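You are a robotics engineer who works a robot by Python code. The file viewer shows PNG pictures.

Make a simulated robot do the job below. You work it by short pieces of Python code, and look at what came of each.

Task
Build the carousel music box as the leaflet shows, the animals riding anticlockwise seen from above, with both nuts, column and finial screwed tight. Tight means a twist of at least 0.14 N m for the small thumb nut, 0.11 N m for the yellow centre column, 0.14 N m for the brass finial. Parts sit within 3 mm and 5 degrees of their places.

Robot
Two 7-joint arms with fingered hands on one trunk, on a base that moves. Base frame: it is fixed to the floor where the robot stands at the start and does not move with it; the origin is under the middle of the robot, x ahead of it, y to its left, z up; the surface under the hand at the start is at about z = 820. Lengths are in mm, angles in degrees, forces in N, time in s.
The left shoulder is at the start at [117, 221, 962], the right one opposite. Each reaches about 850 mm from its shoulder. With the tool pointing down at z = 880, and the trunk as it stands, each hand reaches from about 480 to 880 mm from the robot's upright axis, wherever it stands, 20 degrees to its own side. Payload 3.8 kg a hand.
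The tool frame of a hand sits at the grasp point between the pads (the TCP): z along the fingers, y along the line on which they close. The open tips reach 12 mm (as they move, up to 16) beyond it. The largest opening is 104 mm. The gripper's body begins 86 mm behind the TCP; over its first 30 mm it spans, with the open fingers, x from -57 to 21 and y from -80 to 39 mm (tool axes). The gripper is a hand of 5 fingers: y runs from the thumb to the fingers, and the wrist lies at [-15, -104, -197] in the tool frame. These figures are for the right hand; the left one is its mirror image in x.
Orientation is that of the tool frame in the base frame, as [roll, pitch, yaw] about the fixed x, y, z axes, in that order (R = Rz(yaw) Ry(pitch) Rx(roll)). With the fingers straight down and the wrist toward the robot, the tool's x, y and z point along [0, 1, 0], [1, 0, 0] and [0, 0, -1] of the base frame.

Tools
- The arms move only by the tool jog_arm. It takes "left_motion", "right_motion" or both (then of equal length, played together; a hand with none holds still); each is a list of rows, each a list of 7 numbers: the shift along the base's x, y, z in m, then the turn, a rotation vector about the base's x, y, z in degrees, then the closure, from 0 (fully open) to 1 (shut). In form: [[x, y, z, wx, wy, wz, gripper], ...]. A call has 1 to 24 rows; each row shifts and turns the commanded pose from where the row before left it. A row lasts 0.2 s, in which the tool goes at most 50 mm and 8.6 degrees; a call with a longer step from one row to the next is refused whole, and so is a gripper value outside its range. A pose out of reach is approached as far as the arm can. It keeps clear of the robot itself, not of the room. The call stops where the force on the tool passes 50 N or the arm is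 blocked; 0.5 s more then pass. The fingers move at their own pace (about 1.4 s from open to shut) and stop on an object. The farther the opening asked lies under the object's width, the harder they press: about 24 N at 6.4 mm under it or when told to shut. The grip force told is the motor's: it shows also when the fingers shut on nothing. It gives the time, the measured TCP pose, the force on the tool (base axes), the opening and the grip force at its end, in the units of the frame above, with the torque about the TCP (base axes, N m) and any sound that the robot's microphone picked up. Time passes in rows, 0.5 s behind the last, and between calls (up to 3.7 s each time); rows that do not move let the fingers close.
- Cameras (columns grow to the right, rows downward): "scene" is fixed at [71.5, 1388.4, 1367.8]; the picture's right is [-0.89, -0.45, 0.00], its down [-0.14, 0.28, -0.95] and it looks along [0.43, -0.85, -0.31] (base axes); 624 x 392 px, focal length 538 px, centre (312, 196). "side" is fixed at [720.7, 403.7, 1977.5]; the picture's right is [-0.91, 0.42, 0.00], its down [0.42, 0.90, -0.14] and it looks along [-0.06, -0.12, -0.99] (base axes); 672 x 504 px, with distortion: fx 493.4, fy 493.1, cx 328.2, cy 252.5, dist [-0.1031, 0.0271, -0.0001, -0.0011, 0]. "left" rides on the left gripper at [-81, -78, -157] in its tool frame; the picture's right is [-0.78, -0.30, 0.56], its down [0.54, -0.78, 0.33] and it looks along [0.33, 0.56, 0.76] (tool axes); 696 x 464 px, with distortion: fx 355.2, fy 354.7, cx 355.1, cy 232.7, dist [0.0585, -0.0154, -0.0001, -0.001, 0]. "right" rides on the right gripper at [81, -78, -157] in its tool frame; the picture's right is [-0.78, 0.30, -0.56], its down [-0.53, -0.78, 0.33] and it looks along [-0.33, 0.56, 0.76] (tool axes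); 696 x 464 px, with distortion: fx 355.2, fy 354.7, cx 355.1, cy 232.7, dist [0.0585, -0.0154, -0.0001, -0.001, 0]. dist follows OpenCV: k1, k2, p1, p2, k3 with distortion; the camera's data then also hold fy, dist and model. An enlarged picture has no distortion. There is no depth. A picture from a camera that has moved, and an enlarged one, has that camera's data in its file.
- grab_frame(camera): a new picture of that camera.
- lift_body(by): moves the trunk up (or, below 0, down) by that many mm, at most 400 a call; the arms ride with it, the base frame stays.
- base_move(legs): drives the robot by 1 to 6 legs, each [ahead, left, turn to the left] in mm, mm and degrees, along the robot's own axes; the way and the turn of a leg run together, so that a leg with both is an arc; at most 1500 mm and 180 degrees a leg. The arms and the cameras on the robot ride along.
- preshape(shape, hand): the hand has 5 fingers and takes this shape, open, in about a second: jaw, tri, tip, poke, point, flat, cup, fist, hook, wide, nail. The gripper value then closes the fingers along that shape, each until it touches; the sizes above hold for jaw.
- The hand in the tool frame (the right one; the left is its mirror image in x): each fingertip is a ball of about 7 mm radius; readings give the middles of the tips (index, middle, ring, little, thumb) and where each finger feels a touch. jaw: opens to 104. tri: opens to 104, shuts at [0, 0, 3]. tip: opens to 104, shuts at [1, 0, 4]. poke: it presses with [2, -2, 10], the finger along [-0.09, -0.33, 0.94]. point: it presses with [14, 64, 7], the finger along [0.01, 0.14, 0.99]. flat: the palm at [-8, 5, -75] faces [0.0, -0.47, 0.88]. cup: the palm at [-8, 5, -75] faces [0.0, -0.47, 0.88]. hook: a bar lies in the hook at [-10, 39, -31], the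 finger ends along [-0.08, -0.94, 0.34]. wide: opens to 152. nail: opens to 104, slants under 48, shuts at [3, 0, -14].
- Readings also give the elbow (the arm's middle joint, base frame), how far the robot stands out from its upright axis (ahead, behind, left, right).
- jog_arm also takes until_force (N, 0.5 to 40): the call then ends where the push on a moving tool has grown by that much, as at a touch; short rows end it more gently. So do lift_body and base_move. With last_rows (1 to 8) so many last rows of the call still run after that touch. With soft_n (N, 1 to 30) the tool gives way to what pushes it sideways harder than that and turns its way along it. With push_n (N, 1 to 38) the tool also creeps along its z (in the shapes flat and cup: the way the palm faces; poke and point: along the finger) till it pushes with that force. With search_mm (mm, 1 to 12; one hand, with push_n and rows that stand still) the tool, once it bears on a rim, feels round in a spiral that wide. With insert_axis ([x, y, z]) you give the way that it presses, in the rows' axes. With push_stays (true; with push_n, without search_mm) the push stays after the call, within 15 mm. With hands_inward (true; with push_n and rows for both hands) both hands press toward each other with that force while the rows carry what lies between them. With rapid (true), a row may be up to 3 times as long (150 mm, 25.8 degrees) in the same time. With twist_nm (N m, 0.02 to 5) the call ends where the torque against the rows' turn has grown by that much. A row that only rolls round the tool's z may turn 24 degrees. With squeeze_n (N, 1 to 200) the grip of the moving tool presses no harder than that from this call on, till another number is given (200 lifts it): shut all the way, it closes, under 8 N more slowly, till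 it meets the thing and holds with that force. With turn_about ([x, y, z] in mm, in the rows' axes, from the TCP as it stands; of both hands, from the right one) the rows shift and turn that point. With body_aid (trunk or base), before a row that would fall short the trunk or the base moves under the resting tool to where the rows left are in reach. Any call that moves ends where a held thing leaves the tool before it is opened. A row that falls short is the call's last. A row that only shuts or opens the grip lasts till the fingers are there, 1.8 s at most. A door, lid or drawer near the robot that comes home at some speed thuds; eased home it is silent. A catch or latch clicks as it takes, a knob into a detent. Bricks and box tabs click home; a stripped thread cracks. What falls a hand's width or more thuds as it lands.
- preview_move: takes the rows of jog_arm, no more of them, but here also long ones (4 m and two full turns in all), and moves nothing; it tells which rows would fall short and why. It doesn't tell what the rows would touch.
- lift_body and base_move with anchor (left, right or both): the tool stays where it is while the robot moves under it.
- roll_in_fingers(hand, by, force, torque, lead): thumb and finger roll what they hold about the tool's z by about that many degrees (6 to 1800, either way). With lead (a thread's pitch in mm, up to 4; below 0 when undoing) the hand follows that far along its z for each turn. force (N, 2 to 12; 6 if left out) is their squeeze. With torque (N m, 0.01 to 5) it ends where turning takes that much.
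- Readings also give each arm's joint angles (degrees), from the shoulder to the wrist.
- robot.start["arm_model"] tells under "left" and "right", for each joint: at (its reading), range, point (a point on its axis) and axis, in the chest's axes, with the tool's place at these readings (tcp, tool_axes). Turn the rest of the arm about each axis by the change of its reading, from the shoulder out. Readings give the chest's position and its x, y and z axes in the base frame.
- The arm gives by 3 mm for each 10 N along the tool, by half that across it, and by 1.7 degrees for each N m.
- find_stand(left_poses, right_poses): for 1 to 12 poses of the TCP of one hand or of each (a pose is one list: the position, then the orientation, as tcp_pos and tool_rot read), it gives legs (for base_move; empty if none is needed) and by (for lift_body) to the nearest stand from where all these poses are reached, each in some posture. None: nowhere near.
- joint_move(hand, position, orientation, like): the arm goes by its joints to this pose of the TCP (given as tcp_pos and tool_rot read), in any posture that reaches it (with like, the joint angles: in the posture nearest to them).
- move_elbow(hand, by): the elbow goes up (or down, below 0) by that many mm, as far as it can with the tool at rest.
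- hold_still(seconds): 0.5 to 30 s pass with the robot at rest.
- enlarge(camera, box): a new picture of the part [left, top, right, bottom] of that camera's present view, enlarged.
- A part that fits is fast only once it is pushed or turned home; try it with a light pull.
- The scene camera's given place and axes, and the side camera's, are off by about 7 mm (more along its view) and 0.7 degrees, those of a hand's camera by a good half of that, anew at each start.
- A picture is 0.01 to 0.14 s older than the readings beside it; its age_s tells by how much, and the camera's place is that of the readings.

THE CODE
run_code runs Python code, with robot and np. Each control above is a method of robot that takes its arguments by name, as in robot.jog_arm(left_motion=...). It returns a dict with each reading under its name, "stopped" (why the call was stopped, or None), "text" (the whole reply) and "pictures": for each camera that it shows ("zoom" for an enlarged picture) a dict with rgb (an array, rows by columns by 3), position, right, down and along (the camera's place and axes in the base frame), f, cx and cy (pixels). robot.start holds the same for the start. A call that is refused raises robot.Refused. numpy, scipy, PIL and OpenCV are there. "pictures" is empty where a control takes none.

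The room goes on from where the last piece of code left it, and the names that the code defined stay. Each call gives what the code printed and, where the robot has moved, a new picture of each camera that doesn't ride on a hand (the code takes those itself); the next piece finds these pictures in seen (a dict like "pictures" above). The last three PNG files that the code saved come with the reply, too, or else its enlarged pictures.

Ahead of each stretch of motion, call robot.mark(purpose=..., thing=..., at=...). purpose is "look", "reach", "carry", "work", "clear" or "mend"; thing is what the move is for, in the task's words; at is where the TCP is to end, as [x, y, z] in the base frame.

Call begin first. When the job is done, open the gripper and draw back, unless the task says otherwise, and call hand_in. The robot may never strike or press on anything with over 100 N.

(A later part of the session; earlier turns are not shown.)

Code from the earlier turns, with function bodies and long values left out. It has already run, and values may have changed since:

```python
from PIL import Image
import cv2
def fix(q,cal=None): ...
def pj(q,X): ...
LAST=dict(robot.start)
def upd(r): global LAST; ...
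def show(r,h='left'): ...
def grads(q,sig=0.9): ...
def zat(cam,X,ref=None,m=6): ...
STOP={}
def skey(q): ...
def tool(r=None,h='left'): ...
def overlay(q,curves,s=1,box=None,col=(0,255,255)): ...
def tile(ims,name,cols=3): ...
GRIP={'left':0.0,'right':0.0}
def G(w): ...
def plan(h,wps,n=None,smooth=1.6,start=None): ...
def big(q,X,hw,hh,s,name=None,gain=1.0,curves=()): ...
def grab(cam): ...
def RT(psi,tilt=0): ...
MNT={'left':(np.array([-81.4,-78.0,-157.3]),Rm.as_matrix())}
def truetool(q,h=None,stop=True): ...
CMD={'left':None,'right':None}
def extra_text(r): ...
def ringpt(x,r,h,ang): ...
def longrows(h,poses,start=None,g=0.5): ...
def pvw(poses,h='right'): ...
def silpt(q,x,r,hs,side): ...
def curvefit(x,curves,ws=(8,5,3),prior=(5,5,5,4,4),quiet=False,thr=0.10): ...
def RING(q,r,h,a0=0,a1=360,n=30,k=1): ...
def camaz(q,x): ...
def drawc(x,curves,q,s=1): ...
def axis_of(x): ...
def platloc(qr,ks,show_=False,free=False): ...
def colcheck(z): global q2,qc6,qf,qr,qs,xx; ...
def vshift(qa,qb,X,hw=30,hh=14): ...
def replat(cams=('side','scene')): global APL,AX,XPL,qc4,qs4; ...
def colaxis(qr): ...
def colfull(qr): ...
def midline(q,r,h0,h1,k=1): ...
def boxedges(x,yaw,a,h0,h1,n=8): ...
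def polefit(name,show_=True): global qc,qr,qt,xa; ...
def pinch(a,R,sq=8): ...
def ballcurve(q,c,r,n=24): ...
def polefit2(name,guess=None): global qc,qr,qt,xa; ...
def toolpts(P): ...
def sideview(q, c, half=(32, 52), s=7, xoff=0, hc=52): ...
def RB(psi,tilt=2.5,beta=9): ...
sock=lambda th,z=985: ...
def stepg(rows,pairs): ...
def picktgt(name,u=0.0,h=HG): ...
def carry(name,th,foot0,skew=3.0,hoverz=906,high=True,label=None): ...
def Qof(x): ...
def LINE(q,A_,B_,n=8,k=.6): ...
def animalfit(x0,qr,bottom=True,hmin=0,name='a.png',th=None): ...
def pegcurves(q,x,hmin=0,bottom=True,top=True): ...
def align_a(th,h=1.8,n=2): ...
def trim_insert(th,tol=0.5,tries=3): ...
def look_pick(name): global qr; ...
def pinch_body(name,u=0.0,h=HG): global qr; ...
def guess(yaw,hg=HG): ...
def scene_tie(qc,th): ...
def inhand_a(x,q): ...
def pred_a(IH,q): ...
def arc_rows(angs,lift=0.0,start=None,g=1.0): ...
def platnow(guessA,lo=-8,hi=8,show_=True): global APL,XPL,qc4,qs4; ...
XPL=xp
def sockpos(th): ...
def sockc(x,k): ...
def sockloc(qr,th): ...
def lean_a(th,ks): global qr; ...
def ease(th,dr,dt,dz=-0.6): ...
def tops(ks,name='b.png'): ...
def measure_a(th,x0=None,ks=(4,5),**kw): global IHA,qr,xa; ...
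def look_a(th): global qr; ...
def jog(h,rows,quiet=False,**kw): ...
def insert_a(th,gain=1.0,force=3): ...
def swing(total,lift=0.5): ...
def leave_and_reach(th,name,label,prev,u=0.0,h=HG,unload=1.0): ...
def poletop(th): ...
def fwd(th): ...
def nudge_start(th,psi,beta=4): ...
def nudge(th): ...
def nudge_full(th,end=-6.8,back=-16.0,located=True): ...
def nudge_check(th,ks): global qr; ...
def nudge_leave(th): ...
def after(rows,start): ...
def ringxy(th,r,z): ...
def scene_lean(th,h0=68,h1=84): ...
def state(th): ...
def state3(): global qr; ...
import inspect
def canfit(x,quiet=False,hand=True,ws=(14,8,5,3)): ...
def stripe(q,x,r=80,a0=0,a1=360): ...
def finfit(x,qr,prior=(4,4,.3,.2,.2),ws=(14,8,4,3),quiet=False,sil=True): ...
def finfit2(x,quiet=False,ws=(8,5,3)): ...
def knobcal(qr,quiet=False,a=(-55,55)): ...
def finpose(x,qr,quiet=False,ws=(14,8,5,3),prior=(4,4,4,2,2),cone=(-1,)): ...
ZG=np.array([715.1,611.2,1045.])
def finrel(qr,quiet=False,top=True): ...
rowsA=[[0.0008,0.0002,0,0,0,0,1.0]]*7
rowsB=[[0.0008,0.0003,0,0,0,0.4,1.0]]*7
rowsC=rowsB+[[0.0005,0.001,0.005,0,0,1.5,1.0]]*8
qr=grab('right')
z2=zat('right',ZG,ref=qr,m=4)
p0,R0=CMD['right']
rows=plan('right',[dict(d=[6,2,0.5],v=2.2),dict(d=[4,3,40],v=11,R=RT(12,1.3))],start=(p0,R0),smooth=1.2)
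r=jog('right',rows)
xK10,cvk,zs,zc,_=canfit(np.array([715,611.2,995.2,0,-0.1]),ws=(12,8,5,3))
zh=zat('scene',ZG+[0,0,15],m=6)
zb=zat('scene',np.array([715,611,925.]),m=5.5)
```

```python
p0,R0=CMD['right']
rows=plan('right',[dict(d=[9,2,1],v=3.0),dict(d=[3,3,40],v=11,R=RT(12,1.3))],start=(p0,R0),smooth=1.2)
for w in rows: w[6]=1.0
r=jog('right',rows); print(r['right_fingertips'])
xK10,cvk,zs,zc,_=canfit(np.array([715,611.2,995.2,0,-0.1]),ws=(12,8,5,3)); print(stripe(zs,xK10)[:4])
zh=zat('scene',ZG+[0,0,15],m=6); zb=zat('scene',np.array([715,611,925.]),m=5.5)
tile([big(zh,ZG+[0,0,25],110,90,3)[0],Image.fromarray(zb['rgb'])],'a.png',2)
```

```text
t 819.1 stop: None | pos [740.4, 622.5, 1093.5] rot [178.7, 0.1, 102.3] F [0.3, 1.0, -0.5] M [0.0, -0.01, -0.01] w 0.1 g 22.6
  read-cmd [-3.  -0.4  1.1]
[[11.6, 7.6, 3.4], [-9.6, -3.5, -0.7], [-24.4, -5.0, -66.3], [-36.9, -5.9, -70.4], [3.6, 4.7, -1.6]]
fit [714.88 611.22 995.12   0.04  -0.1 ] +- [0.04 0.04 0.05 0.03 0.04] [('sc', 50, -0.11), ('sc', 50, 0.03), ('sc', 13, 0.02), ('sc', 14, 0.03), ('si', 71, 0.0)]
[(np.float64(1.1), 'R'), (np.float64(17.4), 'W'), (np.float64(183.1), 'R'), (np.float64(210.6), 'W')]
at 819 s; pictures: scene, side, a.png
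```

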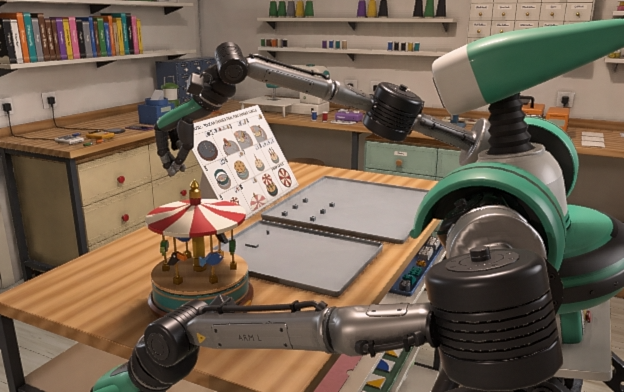

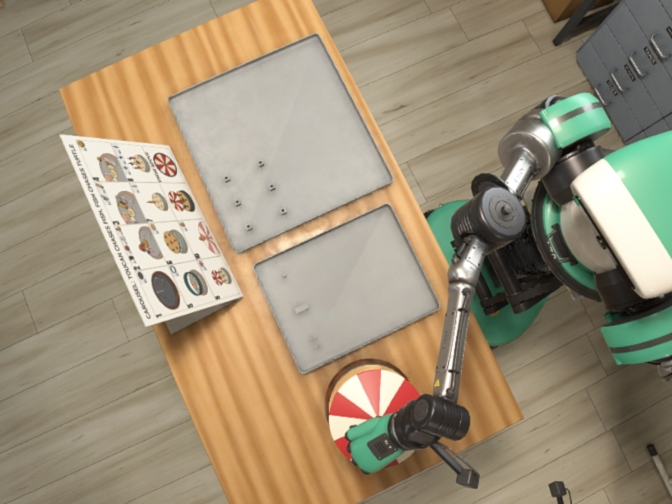

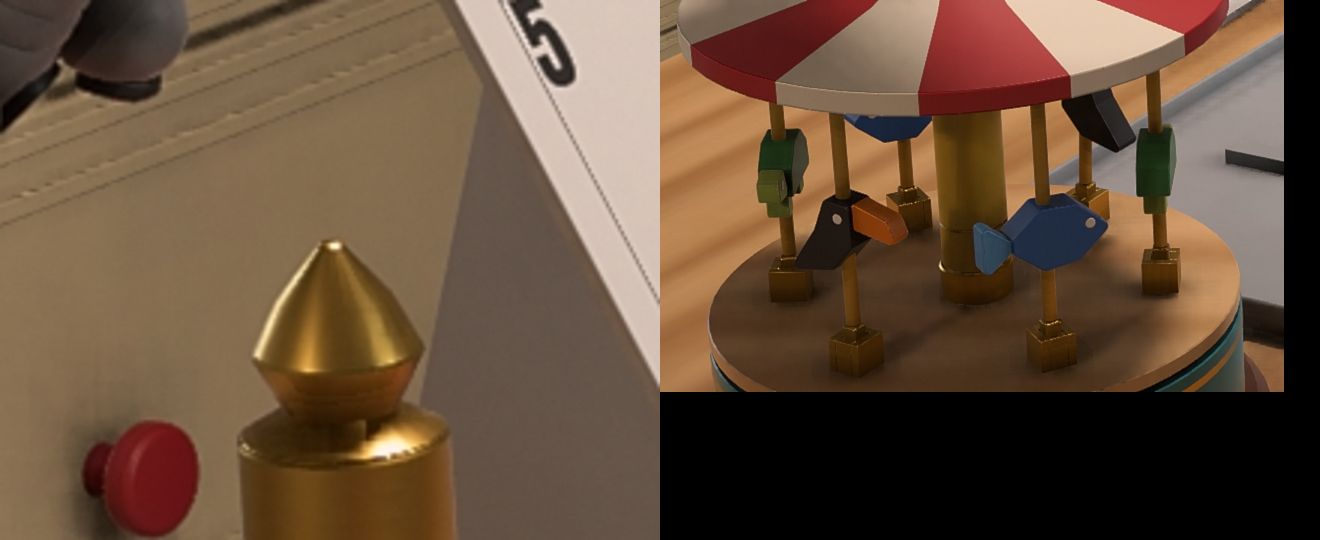

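```python
def pole_lat(q,th,segs,C=None):
    """offset of the pole across the camera's view, at heights over the socket floor"""
    F=ringpt(np.r_[C if C is not None else XPL[:3],0,0],66.16,5.8,th)[0]; gx,gy=grads(q); v=F-fix(q)['position']; n=np.array([v[1],-v[0],0]); n/=np.linalg.norm(n); out=[]
    for h0,h1 in segs:
        S_=np.arange(-7,7.01,.05); sc_=[]
        for s_ in S_:
            x=np.r_[F+n*s_,0,0]; t=0
            for sd_ in(1,-1):
                E=(pj(q,silpt(q,x,2.3,np.linspace(h0,h1,14),sd_))-.5).astype(np.float32); t+=np.sqrt(np.linalg.norm(cv2.remap(gx,E[None,:,0],E[None,:,1],cv2.INTER_LINEAR)[0],axis=1)).mean()
            sc_.append(t)
        out.append(((h0+h1)/2,round(float(S_[int(np.argmax(sc_))]),2)))
    cv=[silpt(q,np.r_[F+n*s,0,0],2.3,np.linspace(h0,h1,6),sd_) for (h0,h1),(h,s) in zip(segs,out) for sd_ in (1,-1)]
    return out,cv,n
zb=zat('scene',np.array([715,611,930.]),m=5.8); CV=[]
SEG={30:[(17,27),(69,77)],90:[(17,36),(67,86)],150:[(17,32),(64,87)],210:[(17,27),(64,79)],270:[(16,24),(26,33)],330:[(16,23),(24,32)]}
for th,sg in SEG.items():
    o,cv,n=pole_lat(zb,th+.3,sg); CV+=cv
    print(th,o,'lean deg',round(np.degrees((o[1][1]-o[0][1])/(o[1][0]-o[0][0])),1),'n.fwd',round(float(n@fwd(th)),2))
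overlay(zb,CV,2.2).save('a.png')
```

```text
30 [(22.0, 0.35), (73.0, 0.3)] lean deg -0.1 n.fwd -0.23
90 [(26.5, 0.15), (76.5, 0.15)] lean deg 0.0 n.fwd 0.74
150 [(24.5, 0.3), (75.5, 0.3)] lean deg 0.0 n.fwd 0.93
210 [(22.0, 0.2), (71.5, 0.2)] lean deg 0.0 n.fwd 0.1
270 [(20.0, 0.7), (29.5, 1.05)] lean deg 2.1 n.fwd -0.79
330 [(19.5, -0.1), (28.0, -0.05)] lean deg 0.3 n.fwd -0.95
at 819 s; pictures: a.png
```

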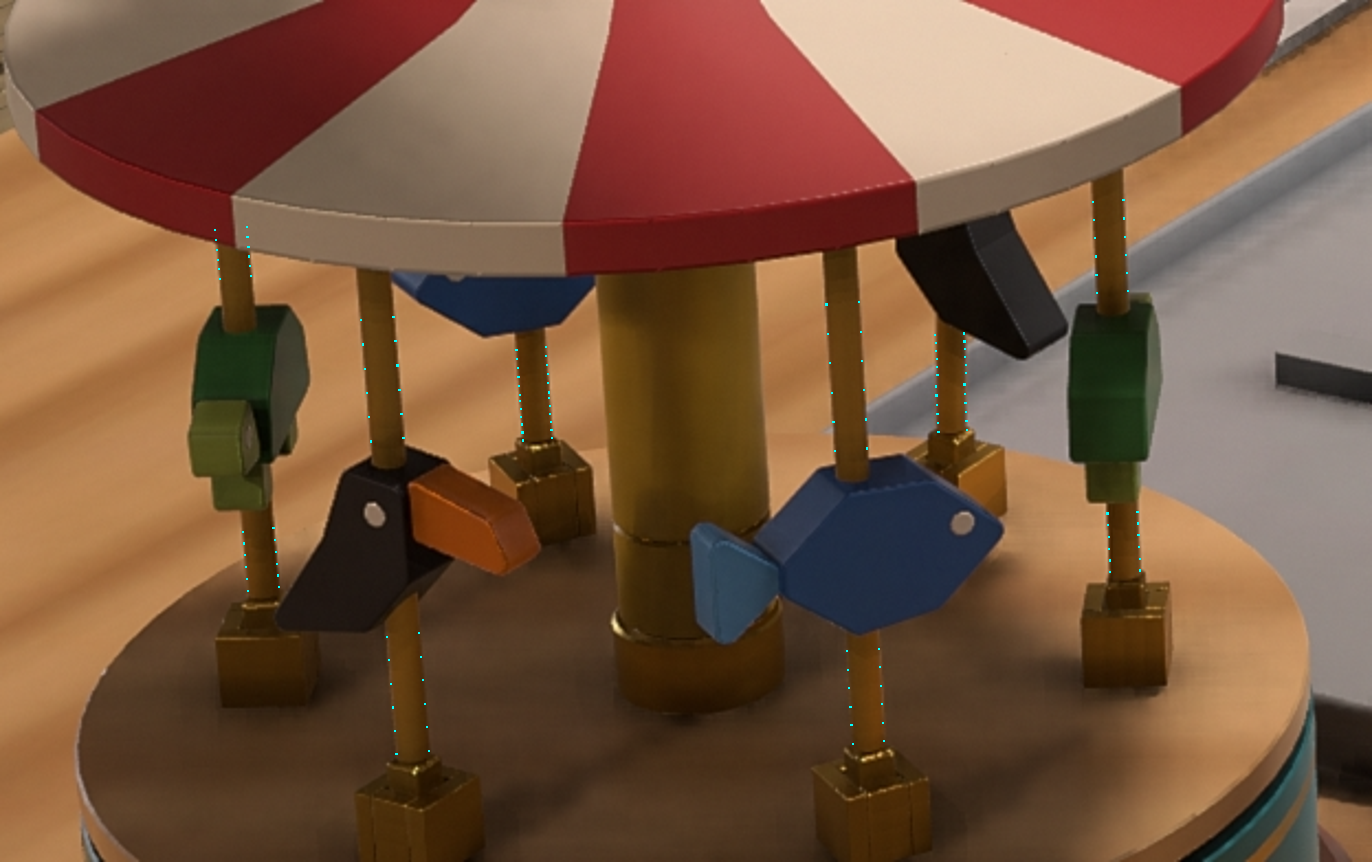

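```python
robot.mark(purpose='mend',thing='finial',at=[715.2,611.1,1050.5])
p0,R0=CMD['right']
rows=plan('right',[dict(p=[713.8,612.2,1090],R=RT(42,1.2),v=10,wv=7.5),dict(p=[713.8,612.2,1062],v=10),dict(p=[713.8,612.2,1051.8],v=5)],start=(p0,R0),smooth=1.0)
rows=stepg(rows,[(0,36)])
P=np.cumsum(np.array(rows)[:,:3]*1000,0)+p0; print(P.round(0).tolist())
r=jog('right',rows,until_force=4); print(r['right_fingertips'])
XFIN=np.array([714.8,611.0,1039.55,0,0.])
qr=grab('right'); x9,pt,Rt,c,h,ims=finrel(qr); zE=zat('scene',ZG)
tile([ims[0],big(zE,ZG+[0,0,8],110,70,3.1)[0]],'a.png',2)
```

```text
[[740.0, 622.0, 1092.0], [733.0, 619.0, 1092.0], [725.0, 616.0, 1091.0], [718.0, 614.0, 1090.0], [714.0, 612.0, 1086.0], [714.0, 612.0, 1076.0], [714.0, 612.0, 1066.0], [714.0, 612.0, 1059.0], [714.0, 612.0, 1054.0], [714.0, 612.0, 1052.0]]
t 822.4 stop: None | pos [711.9, 612.9, 1051.3] rot [178.8, 0.2, 132.2] F [-0.1, -0.7, 0.5] M [0.01, 0.04, -0.03] w 36.9 g 0.0
  read-cmd [-1.9  0.7 -0.5]
[[7.8, 24.4, 4.3], [-7.9, 25.1, 3.1], [-24.6, -6.2, -56.7], [-36.2, -9.0, -61.9], [0.2, -25.8, 1.8]]
fit [ 714.12  610.41 1042.15   -0.31    0.67] +- [0.13 0.04 0.24 0.12 0.09] [('ri', 24, 0.03), ('ri', 47, 0.08), ('ri', 24, -0.22), ('ri', 69, -0.02)]
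axis in tool at the pads [-2.47 -0.56  3.66] pads over bottom 5.16 axis dir in tool (deg) [0.64 1.36]
at 822 s; pictures: scene, side, a.png
```

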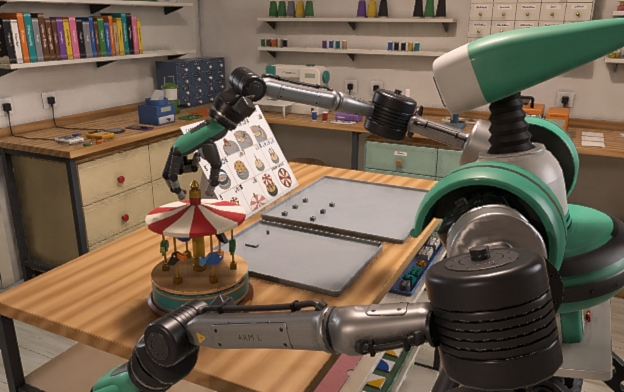

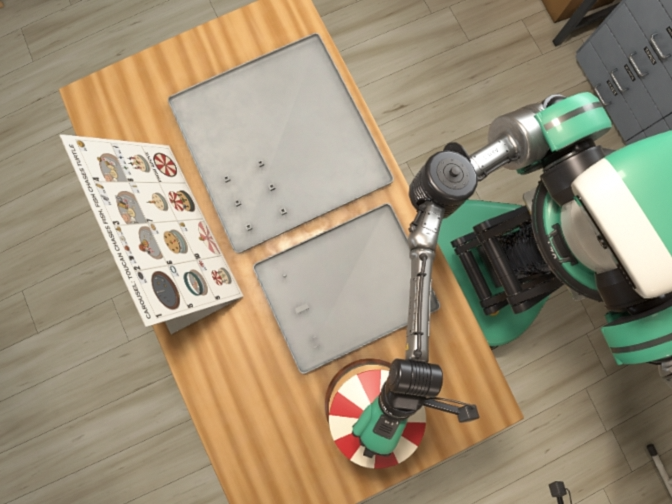

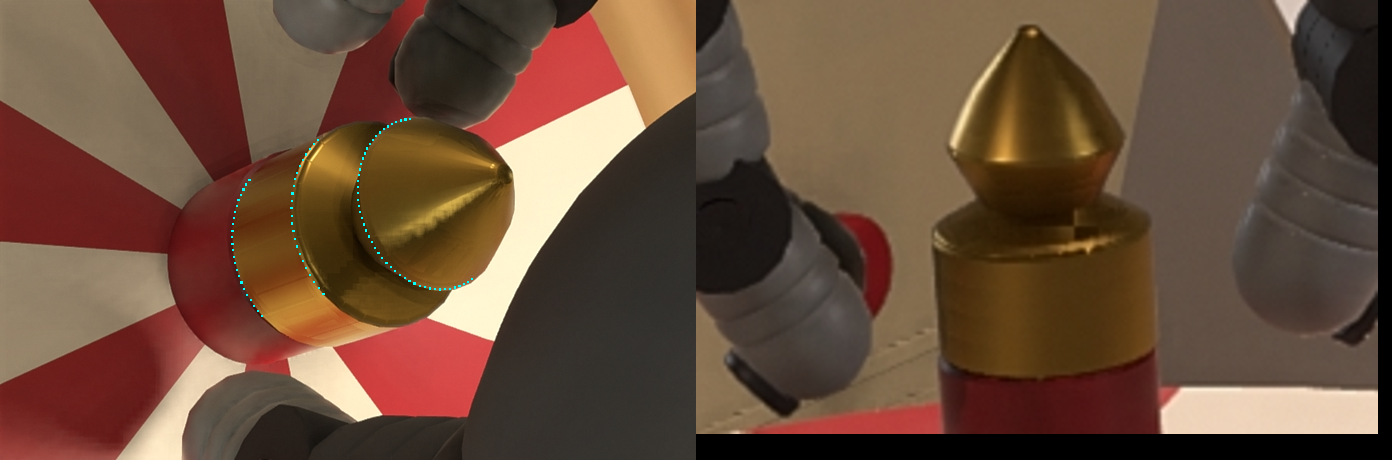

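```python
g=GRIP['right']
rows=[[0.0002,-0.0014,0.0012,0,0,0,g],[0,0,0,0,0,0,1.0]]+[[0,0,0,0,0,0,1.0]]*3+[[-0.0001,0.0004,-0.0002,0,0,-8.4,1.0]]*3
r=jog('right',rows,squeeze_n=19,twist_nm=0.17); print(r['right_fingertips'])
qr=grab('right'); x9,pt,Rt,c,h,ims=finrel(qr); zD=zat('scene',ZG)
xK11,cvk,zs,zc,_=canfit(xK10,ws=(12,8,5,3)); print(stripe(zs,xK11)[:4])
tile([ims[0],big(zD,ZG+[0,0,8],100,70,3.3)[0]],'a.png',2)
```

```text
t 825.4 stop: None | pos [711.2, 613.7, 1051.1] rot [178.5, 0.2, 107.3] F [0.6, 4.0, -0.2] M [0.03, -0.08, 0.15] w 10.5 g 18.7
  > right_touch: [[4.9, 7.0, 2.8], [-6.6, 11.7, 4.9], -, -, [-4.9, -9.7, 2.2]]
  read-cmd [-2.5  1.7 -1.3]
[[8.1, 9.5, 4.3], [-8.2, 15.2, 4.5], [-24.6, -4.7, -65.4], [-37.1, -6.2, -71.8], [-4.9, -14.7, 2.1]]
fit [ 715.18  610.35 1040.67    0.13    0.14] +- [0.12 0.05 0.23 0.08 0.12] [('ri', 23, 0.04), ('ri', 50, 0.05), ('ri', 23, 0.02), ('ri', 70, 0.01)]
axis in tool at the pads [-4.34  1.    3.72] pads over bottom 7.85 axis dir in tool (deg) [0.11 1.55]
fit [714.95 611.18 995.13   0.09  -0.18] +- [0.03 0.03 0.05 0.03 0.04] [('sc', 50, -0.01), ('sc', 48, 0.03), ('sc', 14, 0.02), ('sc', 14, -0.03), ('si', 88, 0.01)]
[(np.float64(0.6), 'R'), (np.float64(30.4), 'W'), (np.float64(60.6), 'R'), (np.float64(90.4), 'W')]
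at 825 s; pictures: scene, side, a.png
```

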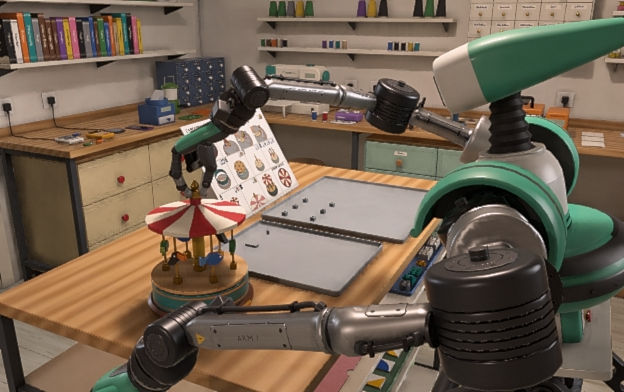

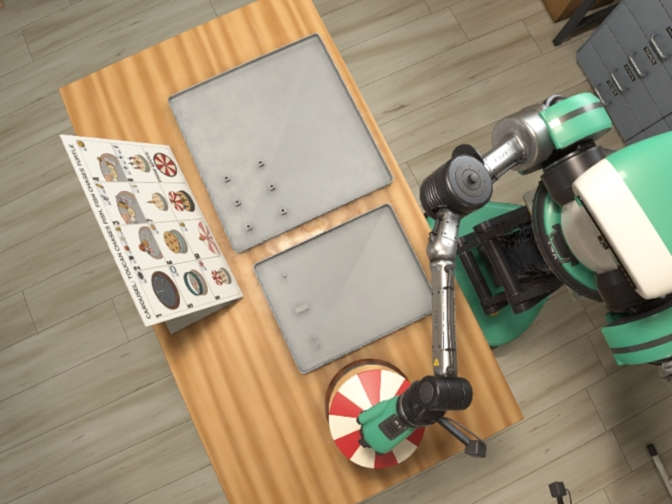

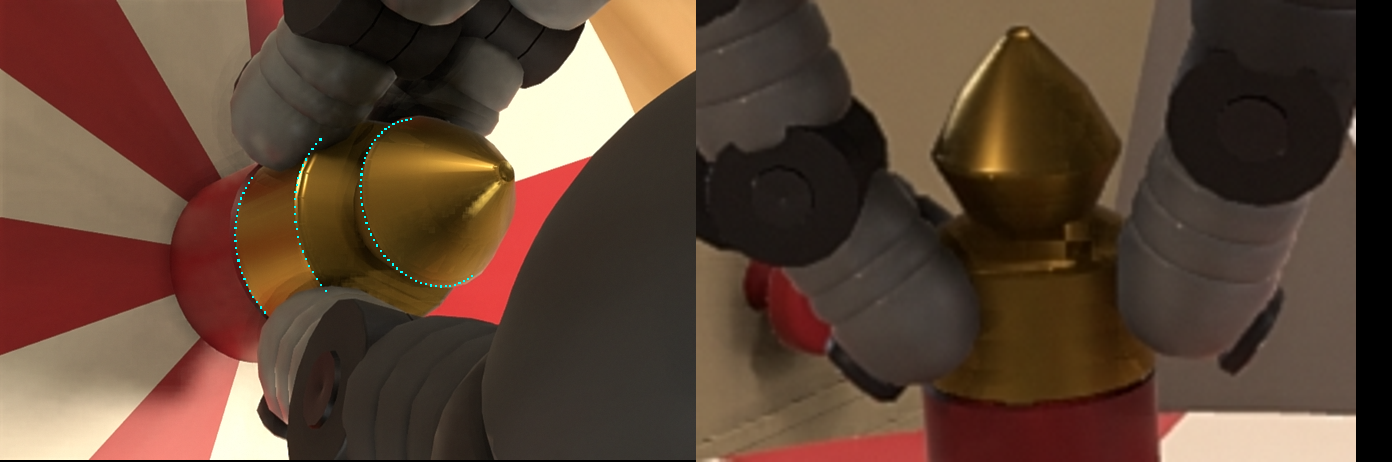

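```python
print(tool(h='left'), CMD['left'][0], MNT.keys())
for psi in (40,25,10,-5,-20):
    poses=[(np.array([570,900,1000.]),RT(psi/2,1.2)),(np.array([690,660,1100.]),RT(psi,1.2)),(np.array([715,611,1095.]),RT(psi,1.2)),(np.array([715,611,1051.]),RT(psi,1.2)),(np.array([715,611,1051.]),RT(psi-20,1.2)),(np.array([715,611,1051.]),RT(psi-40,1.2))]
    print(psi,pvw(poses,'left'))
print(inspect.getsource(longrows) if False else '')
print(pvw([(np.array([712,612,1098.]),RT(20,1.2)),(np.array([640,450,1090.]),RT(22,1.2)),(np.array([560,230,1000.]),RT(15,1.2))],'right'))
```

```text
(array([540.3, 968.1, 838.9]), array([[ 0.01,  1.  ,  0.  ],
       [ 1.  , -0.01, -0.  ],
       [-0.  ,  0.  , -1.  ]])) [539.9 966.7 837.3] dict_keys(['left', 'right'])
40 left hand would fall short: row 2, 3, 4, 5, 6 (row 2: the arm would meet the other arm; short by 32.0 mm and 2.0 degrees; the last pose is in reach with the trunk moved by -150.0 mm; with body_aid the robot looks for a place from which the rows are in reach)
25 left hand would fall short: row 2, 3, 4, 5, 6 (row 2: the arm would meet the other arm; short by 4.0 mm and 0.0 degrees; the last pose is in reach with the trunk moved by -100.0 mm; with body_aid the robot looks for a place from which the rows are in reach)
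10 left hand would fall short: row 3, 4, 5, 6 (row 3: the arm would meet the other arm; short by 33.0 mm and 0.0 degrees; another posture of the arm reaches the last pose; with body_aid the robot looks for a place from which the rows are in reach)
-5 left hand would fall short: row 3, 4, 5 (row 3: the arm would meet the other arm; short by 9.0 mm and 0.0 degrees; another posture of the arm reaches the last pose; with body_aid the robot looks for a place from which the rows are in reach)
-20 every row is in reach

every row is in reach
at 825 s; pictures: scene, side
```

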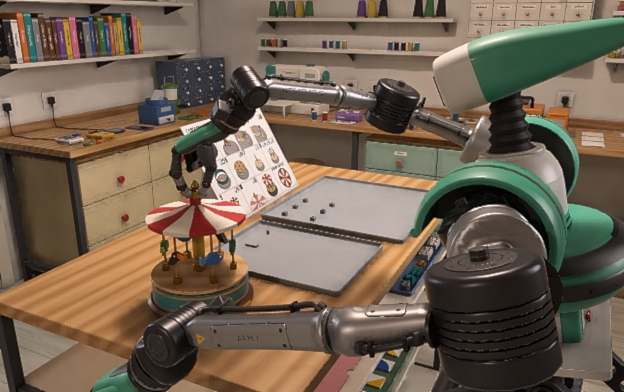

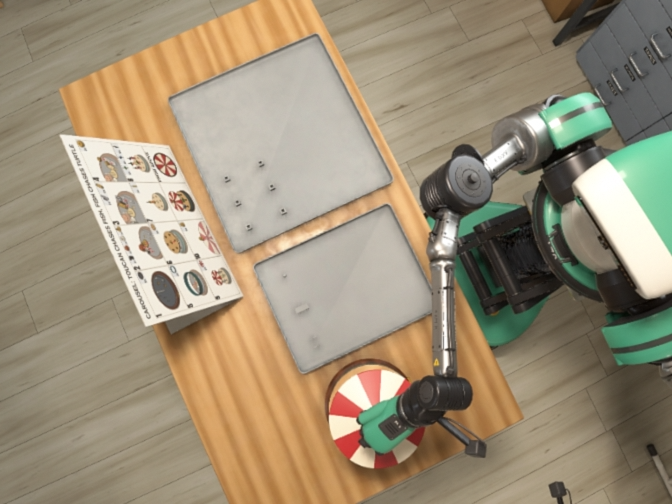

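```python
pR,RR=CMD['right']; pL,RL=CMD['left']
N=19
rowsR=plan('right',[dict(d=[0,0,48],v=15),dict(p=[640,450,1092],R=RT(20,1.2),v=44),dict(p=[560,220,1010],R=RT(10,1.2),v=44),dict(d=[0,0,0],t=3.5)],start=(pR,RR),n=N-1,smooth=1.4)
rowsR=stepg([[0,0,0,0,0,0,1.]]+rowsR,[(0,40)])
rowsL=plan('left',[dict(p=[565,915,1000],v=34),dict(p=[655,735,1108],R=RT(-10,1.2),v=38),dict(p=[712,618,1104],v=30),dict(p=[714.8,611,1096],v=8)],start=(pL,RL),n=N-1,smooth=2.0)
rowsL=stepg([[0,0,0,0,0,0,1.]]+rowsL,[(0,30),(4,36)])
PR=np.cumsum(np.array(rowsR)[:,:3]*1000,0)+pR; PL=np.cumsum(np.array(rowsL)[:,:3]*1000,0)+pL
print(np.c_[PR,PL,np.linalg.norm(PR-PL,axis=1),np.linalg.norm(np.array(rowsR)[:,:3],axis=1)*1000].round(0))
print(robot.preview_move(left_motion=rowsL,right_motion=rowsR)['text'])
ex=[[0,0,-0.045,0,0,0,G(36)],[0,0,0,0,0,-20,G(36)],[0,0,0,0,0,-25,G(36)]]
print(robot.preview_move(left_motion=rowsL+ex,right_motion=rowsR+[[0,0,0,0,0,0,G(40)]]*3)['text'])
```

```text
[[ 714.  612. 1052.  540.  967.  837.  450.    0.]
 [ 714.  612. 1058.  541.  964.  847.  445.    5.]
 [ 714.  612. 1072.  545.  956.  872.  432.   14.]
 [ 714.  612. 1087.  550.  945.  906.  413.   15.]
 [ 709.  602. 1098.  556.  934.  939.  399.   15.]
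 [ 694.  568. 1098.  561.  923.  973.  400.   38.]
 [ 676.  528. 1096.  570.  906. 1001.  404.   44.]
 [ 657.  488. 1094.  584.  878. 1022.  403.   44.]
 [ 640.  448. 1089.  599.  847. 1041.  403.   44.]
 [ 626.  409. 1077.  615.  815. 1060.  407.   44.]
 [ 612.  369. 1063.  630.  784. 1079.  415.   44.]
 [ 598.  330. 1049.  646.  753. 1096.  428.   44.]
 [ 585.  291. 1035.  661.  723. 1106.  445.   44.]
 [ 571.  251. 1021.  675.  695. 1107.  463.   44.]
 [ 561.  224. 1011.  688.  667. 1106.  470.   31.]
 [ 560.  220. 1010.  702.  639. 1105.  452.    4.]
 [ 560.  220. 1010.  711.  620. 1102.  437.    0.]
 [ 560.  220. 1010.  714.  612. 1098.  431.    0.]
 [ 560.  220. 1010.  715.  611. 1096.  429.    0.]]
every row is in reach
left fingertips at the last pose, as now bent (base frame): [[734.0, 600.0, 1095.0], [738.0, 616.0, 1095.0], [711.0, 637.0, 1154.0], [712.0, 648.0, 1161.0], [693.0, 616.0, 1095.0]]
right fingertips at the last pose, as now bent (base frame): [[565.0, 229.0, 1006.0], [575.0, 215.0, 1005.0], [556.0, 194.0, 1076.0], [557.0, 182.0, 1081.0], [544.0, 212.0, 1008.0]]
every row is in reach
left fingertips at the last pose, as now bent (base frame): [[720.0, 589.0, 1050.0], [735.0, 598.0, 1050.0], [731.0, 632.0, 1109.0], [739.0, 640.0, 1116.0], [703.0, 630.0, 1050.0]]
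right fingertips at the last pose, as now bent (base frame): [[565.0, 229.0, 1006.0], [575.0, 215.0, 1005.0], [556.0, 194.0, 1076.0], [557.0, 182.0, 1081.0], [544.0, 212.0, 1008.0]]
at 825 s; pictures: scene, side
```

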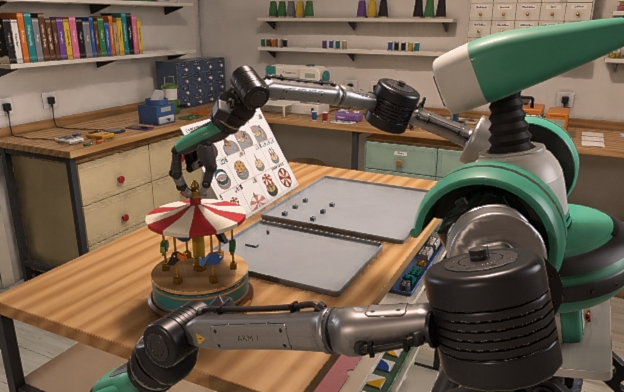

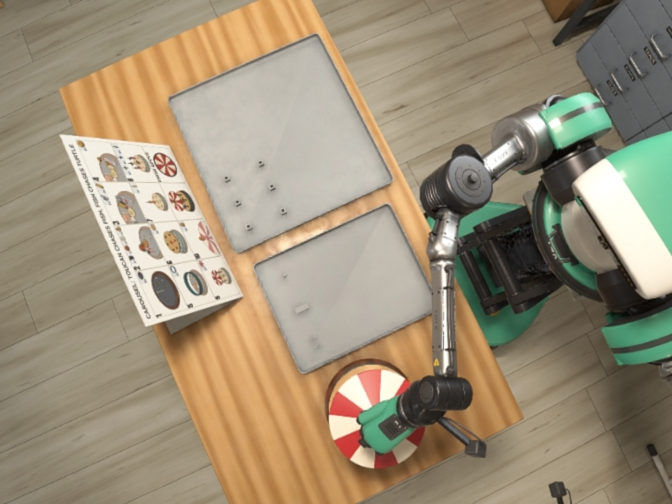

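```python
robot.mark(purpose='mend',thing='finial',at=[714.8,611.0,1050.5])
r=upd(robot.jog_arm(left_motion=rowsL,right_motion=rowsR))
CMD['left']=after(rowsL,(pL,RL)); CMD['right']=after(rowsR,(pR,RR)); GRIP['left']=rowsL[-1][6]; GRIP['right']=rowsR[-1][6]
show(r,'left'); show(r,'right'); extra_text(r); print(tool(h='left')[0]-CMD['left'][0], r['left_fingertips'], r['left_joint angles'])
def finrelL(quiet=False):
    q=grab('left'); STOP[skey(q)]=np.zeros(6)
    z2=zat('left',XFIN[:3]+[0,0,8],ref=q,m=5); az=camaz(z2,XFIN)
    def rim(x): return ringpt(x+np.array([.1,.2,0,0,0]),94,8-44.4,np.linspace(az-15,az+125,70))
    cv_=RING(z2,10.9,0.2,az-25,az+60,24,k=.6)+RING(z2,8.75,21.3,az-100,az+100,50)+RING(z2,10.9,12.3,az-25,az+70,24,k=.5)+[(q,rim)]
    x=curvefit(XFIN,cv_,ws=(16,12,8,5,3),prior=(4,4,3,.5,.5),quiet=quiet)
    pt,Rt=truetool(q); a=axis_of(x); h=((pt+Rt[:,2]*3.7)-x[:3])@a; c=Rt.T@(x[:3]+a*h-pt)
    print('axis in tool at the pads',c.round(2),'pads over bottom',round(h,2),'axis dir in tool (deg)',np.degrees((Rt.T@a)[:2]).round(2))
    return x,pt,Rt,c,h,[drawc(x,cv_,z2),drawc(x,cv_,q)]
xl,pt,Rt,c,h,ims=finrelL(); tile(ims,'a.png',2); print(pt,CMD['left'][0])
```

```text
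t 831.1 stop: None | pos [716.4, 611.9, 1098.9] rot [179.0, -0.2, 80.3] F [0.3, 0.2, -0.4] M [0.02, 0.02, 0.01] w 35.3 g 0.1
t 831.1 stop: None | pos [558.9, 217.8, 1009.3] rot [178.8, 0.0, 100.5] F [0.4, -0.2, 0.6] M [0.01, 0.0, 0.01] w 40.6 g 0.0
[1.6 0.9 2.9] [[-7.0, 24.8, 3.8], [8.3, 25.5, 4.5], [24.7, -6.8, -54.8], [36.3, -7.8, -62.1], [-0.2, -26.3, 3.6]] [99.9, 34.4, -49.9, 87.5, 61.2, -97.4, 31.3]
fit [ 715.67  610.47 1039.66    0.05   -0.17] +- [0.08 0.05 0.24 0.07 0.12] [('le', 24, 0.06), ('le', 50, 0.06), ('le', 24, -0.14), ('le', 69, -0.01)]
axis in tool at the pads [-2.47 -2.2   3.66] pads over bottom 56.22 axis dir in tool (deg) [-0.05  1.1 ]
[ 718.24  612.36 1099.59] [ 714.8  611.  1096. ]
at 831 s; pictures: scene, side, a.png
```

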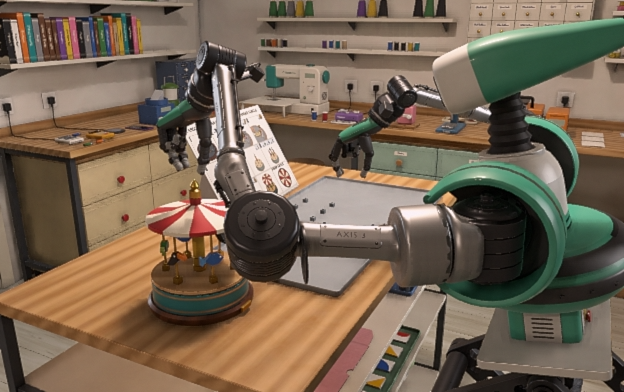

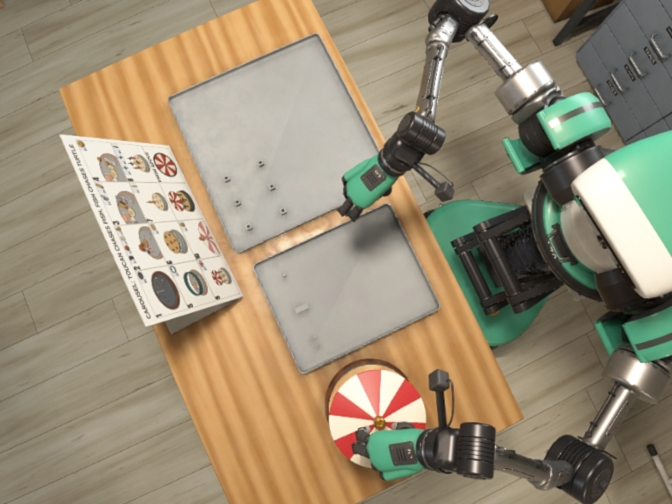

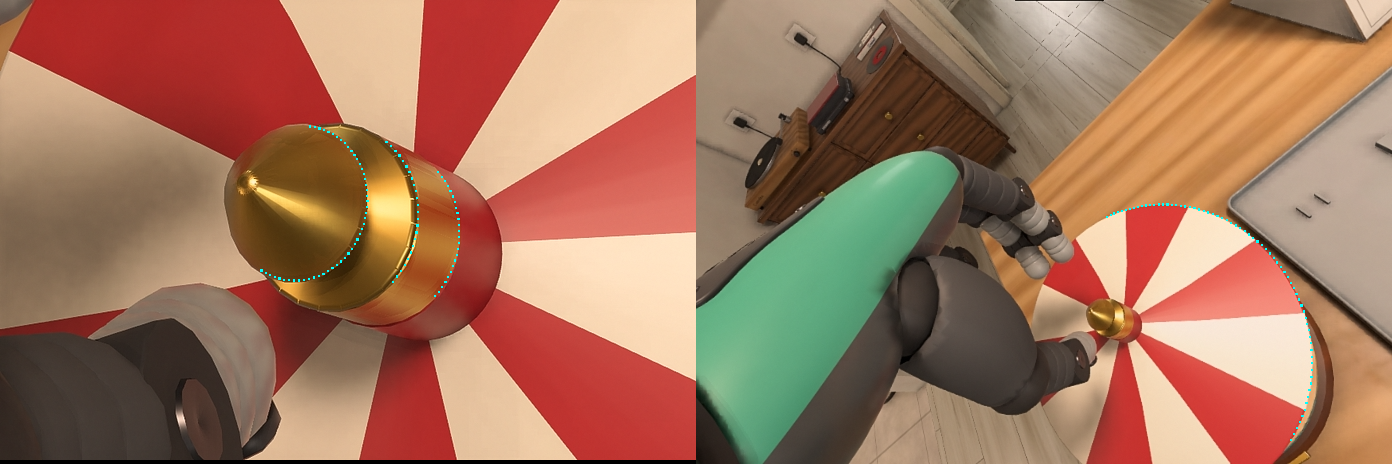

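```python
print(LAST['left_elbow'])
d=Rt@np.array([c[0]-1.0,c[1],0]); d[2]=0; print(d)
p0,R0=CMD['left']
rows=plan('left',[dict(d=d+[0,0,-36],v=11),dict(d=[0,0,-13],v=5)],start=(p0,R0),smooth=1.0)
rows=stepg(rows,[(0,36)])
r=jog('left',rows,until_force=4); print(r['left_fingertips'],r['left_elbow'])
xl,pt,Rt,c,h,ims=finrelL(); zE=zat('scene',ZG)
tile([ims[0],big(zE,ZG+[0,0,8],110,70,3.1)[0]],'a.png',2); print(pt,CMD['left'][0])
```

```text
[426.4, 825.3, 1093.6]
[-2.76 -3.04  0.  ]
t 833.6 stop: None | pos [712.1, 608.8, 1049.4] rot [179.0, -0.1, 80.3] F [-0.6, 0.8, -0.1] M [-0.01, -0.03, 0.02] w 35.3 g 0.0
  read-cmd [0.06 0.84 2.4 ]
[[-7.0, 24.8, 3.8], [8.3, 25.5, 4.5], [24.7, -6.8, -54.8], [36.3, -7.8, -62.1], [-0.2, -26.3, 3.6]] [418.4, 842.1, 1063.8]
fit [ 715.18  609.88 1040.05   -0.     -0.34] +- [0.1  0.06 0.21 0.08 0.13] [('le', 24, 0.03), ('le', 50, 0.11), ('le', 24, -0.21), ('le', 68, -0.0)]
axis in tool at the pads [2.18 1.27 3.71] pads over bottom 5.53 axis dir in tool (deg) [-0.33  1.11]
[ 713.49  607.93 1049.28] [ 712.04  607.96 1047.  ]
at 834 s; pictures: scene, side, a.png
```

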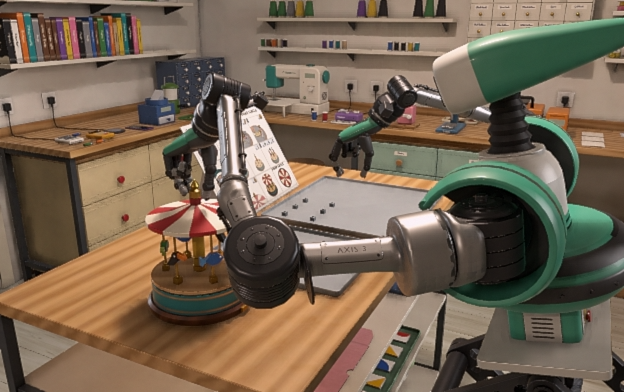

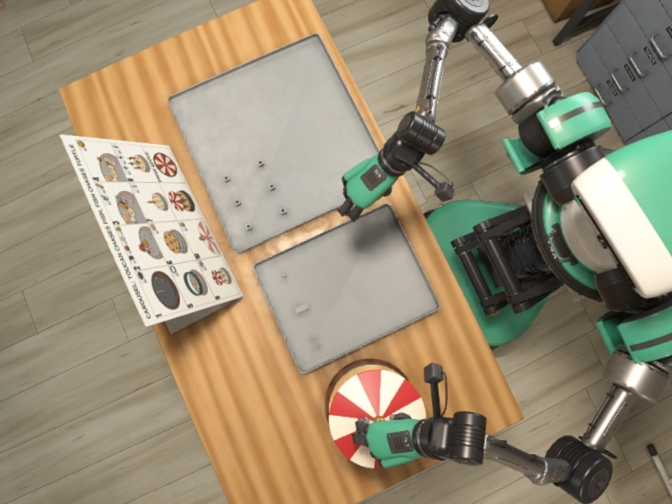

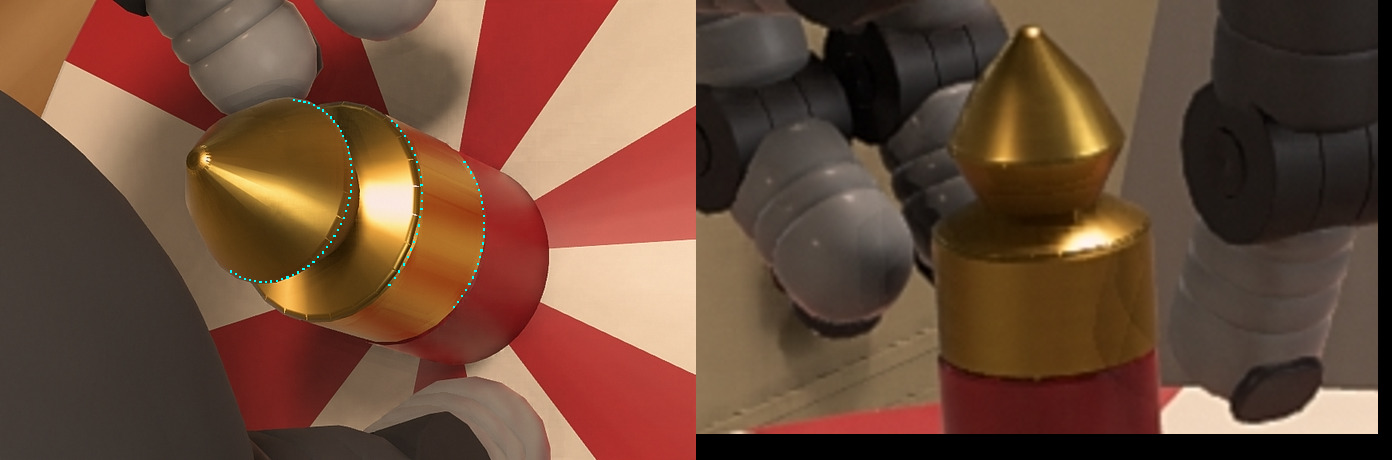

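```python
g=GRIP['left']
rows=[[0.0013,0.0011,0.0015,0,0,0,g],[0,0,0,0,0,0,1.0],[0,0,0,0,0,0,1.0],[0,0,0,0,0,0,1.0]]
r=jog('left',rows,squeeze_n=19); print(r['left_fingertips'])
xl,pt,Rt,c,h,ims=finrelL(); zE=zat('scene',ZG)
tile([ims[0],big(zE,ZG+[0,0,8],110,70,3.1)[0]],'a.png',2); print(pt,CMD['left'][0])
```

```text
t 835.5 stop: None | pos [714.5, 608.9, 1050.0] rot [178.9, 0.1, 80.1] F [0.9, -0.7, 0.1] M [0.0, -0.01, -0.09] w 13.5 g 14.0
  > left_mean force: [0.45, -0.59, 0.13]
  > left_touch: [[-5.0, 7.9, 4.6], [7.1, 8.5, 4.1], -, -, [0.3, -10.8, 3.4]]
  read-cmd [ 1.16 -0.16  1.5 ]
[[-7.8, 11.8, 3.8], [8.3, 14.1, 4.1], [25.5, -8.1, -59.8], [35.3, -7.8, -66.1], [0.6, -15.9, 2.8]]
fit [ 714.28  610.43 1040.71   -0.1    -0.18] +- [0.1  0.06 0.22 0.08 0.13] [('le', 20, 0.06), ('le', 50, 0.07), ('le', 22, -0.21), ('le', 70, -0.0)]
axis in tool at the pads [1.46 0.23 3.7 ] pads over bottom 6.84 axis dir in tool (deg) [-0.28  1.06]
[ 713.72  609.02 1051.24] [ 713.34  609.06 1048.5 ]
at 835 s; pictures: scene, side, a.png
```

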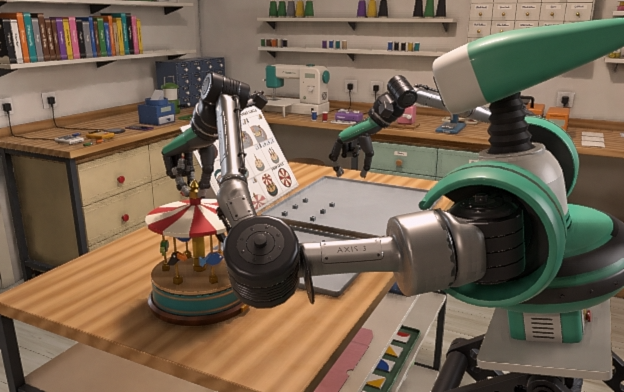

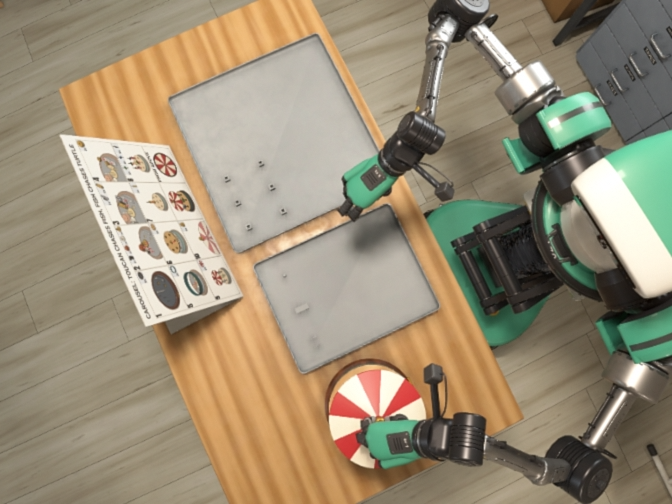

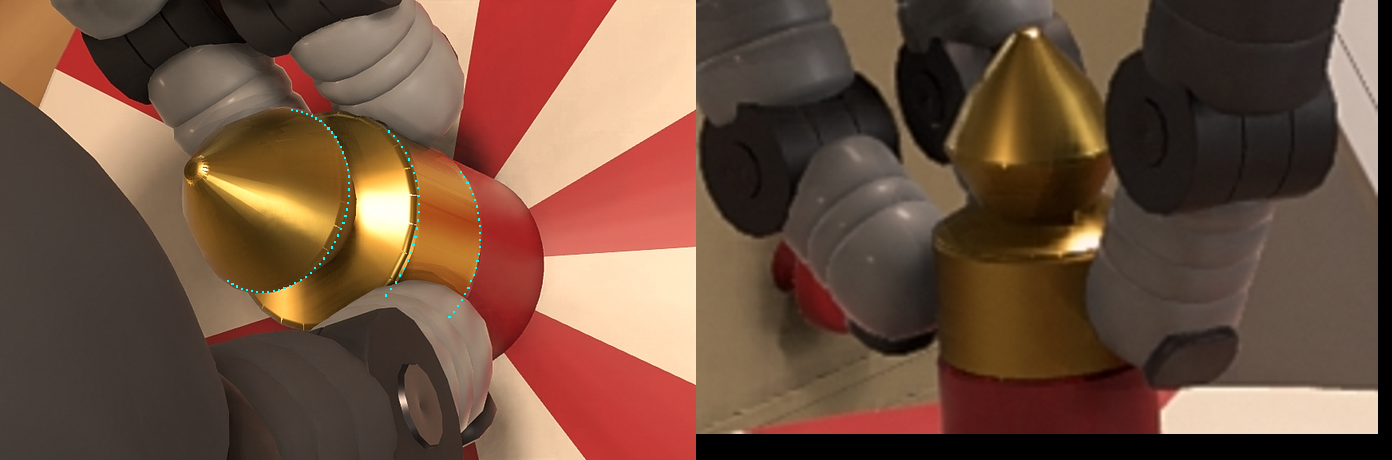

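```python
rows=[[0,0,0,0,0,-7.0,1.0]]*4
r=jog('left',rows,squeeze_n=19,twist_nm=0.26); print(r['left_fingertips'])
xl,pt,Rt,c,h,ims=finrelL(); zE=zat('scene',ZG)
F=np.array(r['left_ft_force']); rr=Rt@c; print('side force part',(rr[0]*F[1]-rr[1]*F[0])/1000)
tile([ims[0],big(zE,ZG+[0,0,8],110,70,3.1)[0]],'a.png',2); print(pt,CMD['left'][0])
```

```text
t 836.7 stop: None | pos [713.5, 608.6, 1051.2] rot [178.8, -0.2, 52.1] F [-0.7, 0.5, 0.2] M [-0.02, 0.01, 0.11] w 12.4 g 19.0
  > left_touch: [[-6.0, 7.3, 4.3], [9.3, 7.5, 2.2], -, -, [-3.0, -11.1, 2.7]]
  read-cmd [ 0.16 -0.46  2.7 ]
[[-8.5, 10.9, 4.3], [10.0, 11.3, 4.7], [25.0, -5.2, -66.5], [37.6, -5.5, -71.1], [-5.1, -15.2, 2.9]]
fit [ 714.83  609.84 1038.65   -0.1    -0.33] +- [0.1  0.04 0.22 0.12 0.09] [('le', 14, 0.08), ('le', 50, 0.06), ('le', 18, -0.15), ('le', 70, 0.01)]
axis in tool at the pads [ 0.53 -0.75  3.68] pads over bottom 6.95 axis dir in tool (deg) [-0.22  1.25]
side force part 0.00048484890654496054
[ 715.03  608.96 1049.29] [ 713.34  609.06 1048.5 ]
at 837 s; pictures: scene, side, a.png
```

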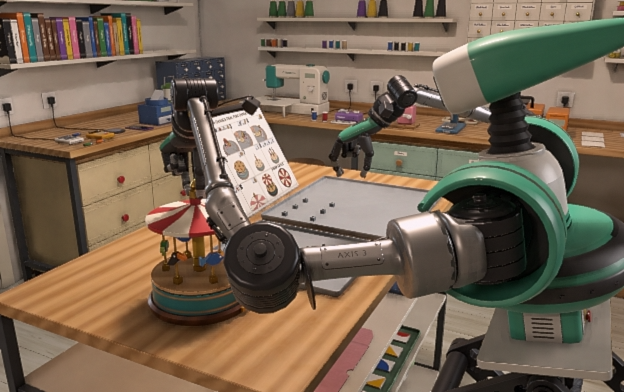

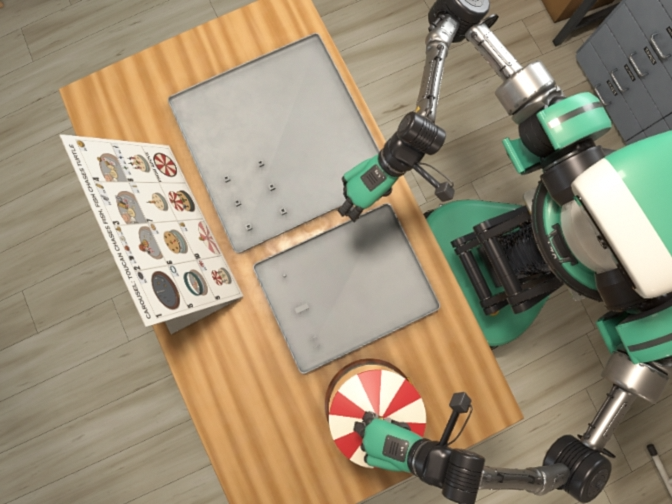

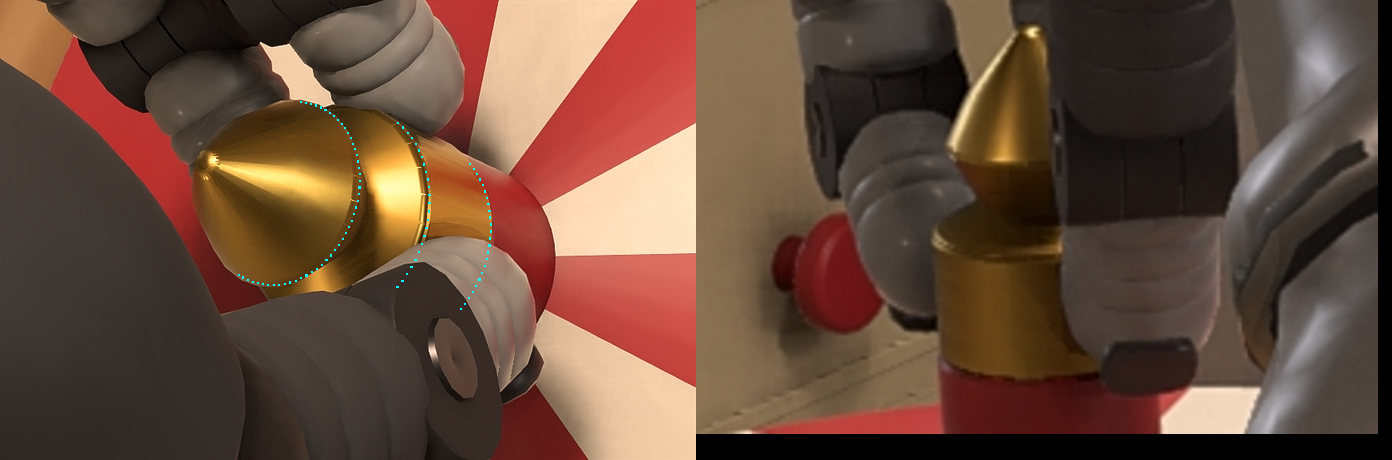

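```python
rows=[[0.0001,0.0002,0,0,0,-6.5,1.0]]*2
r=jog('left',rows,squeeze_n=19,twist_nm=0.08); print(r['left_fingertips'])
xl,pt,Rt,c,h,ims=finrelL(); zE=zat('scene',ZG)
F=np.array(r['left_ft_force']); rr=Rt@c; print('side force part',(rr[0]*F[1]-rr[1]*F[0])/1000)
tile([ims[0],big(zE,ZG+[0,0,8],110,70,3.1)[0]],'a.png',2); print(pt,CMD['left'][0])
```

```text
t 837.6 stop: None | pos [713.1, 608.4, 1050.8] rot [178.8, 0.0, 39.1] F [-3.8, -0.4, -0.5] M [-0.02, 0.02, 0.18] w 11.8 g 18.8
  > left_touch: [[-5.3, 7.6, 2.8], [7.8, 7.7, 4.0], -, -, [-2.8, -10.9, 2.7]]
  read-cmd [-0.44 -1.06  2.3 ]
[[-9.6, 9.6, 3.4], [9.5, 11.9, 4.2], [25.2, -4.2, -66.0], [37.6, -5.5, -71.1], [-4.7, -13.5, 2.8]]
fit [ 714.85  609.81 1040.61   -0.28   -0.29] +- [0.09 0.05 0.2  0.11 0.07] [('le', 13, 0.16), ('le', 50, 0.1), ('le', 19, -0.1), ('le', 70, 0.01)]
axis in tool at the pads [ 1.6  -0.87  3.67] pads over bottom 6.85 axis dir in tool (deg) [-0.33  1.29]
side force part 0.005866331988536571
[ 714.08  608.15 1051.14] [ 713.54  609.46 1048.5 ]
at 838 s; pictures: scene, side, a.png
```

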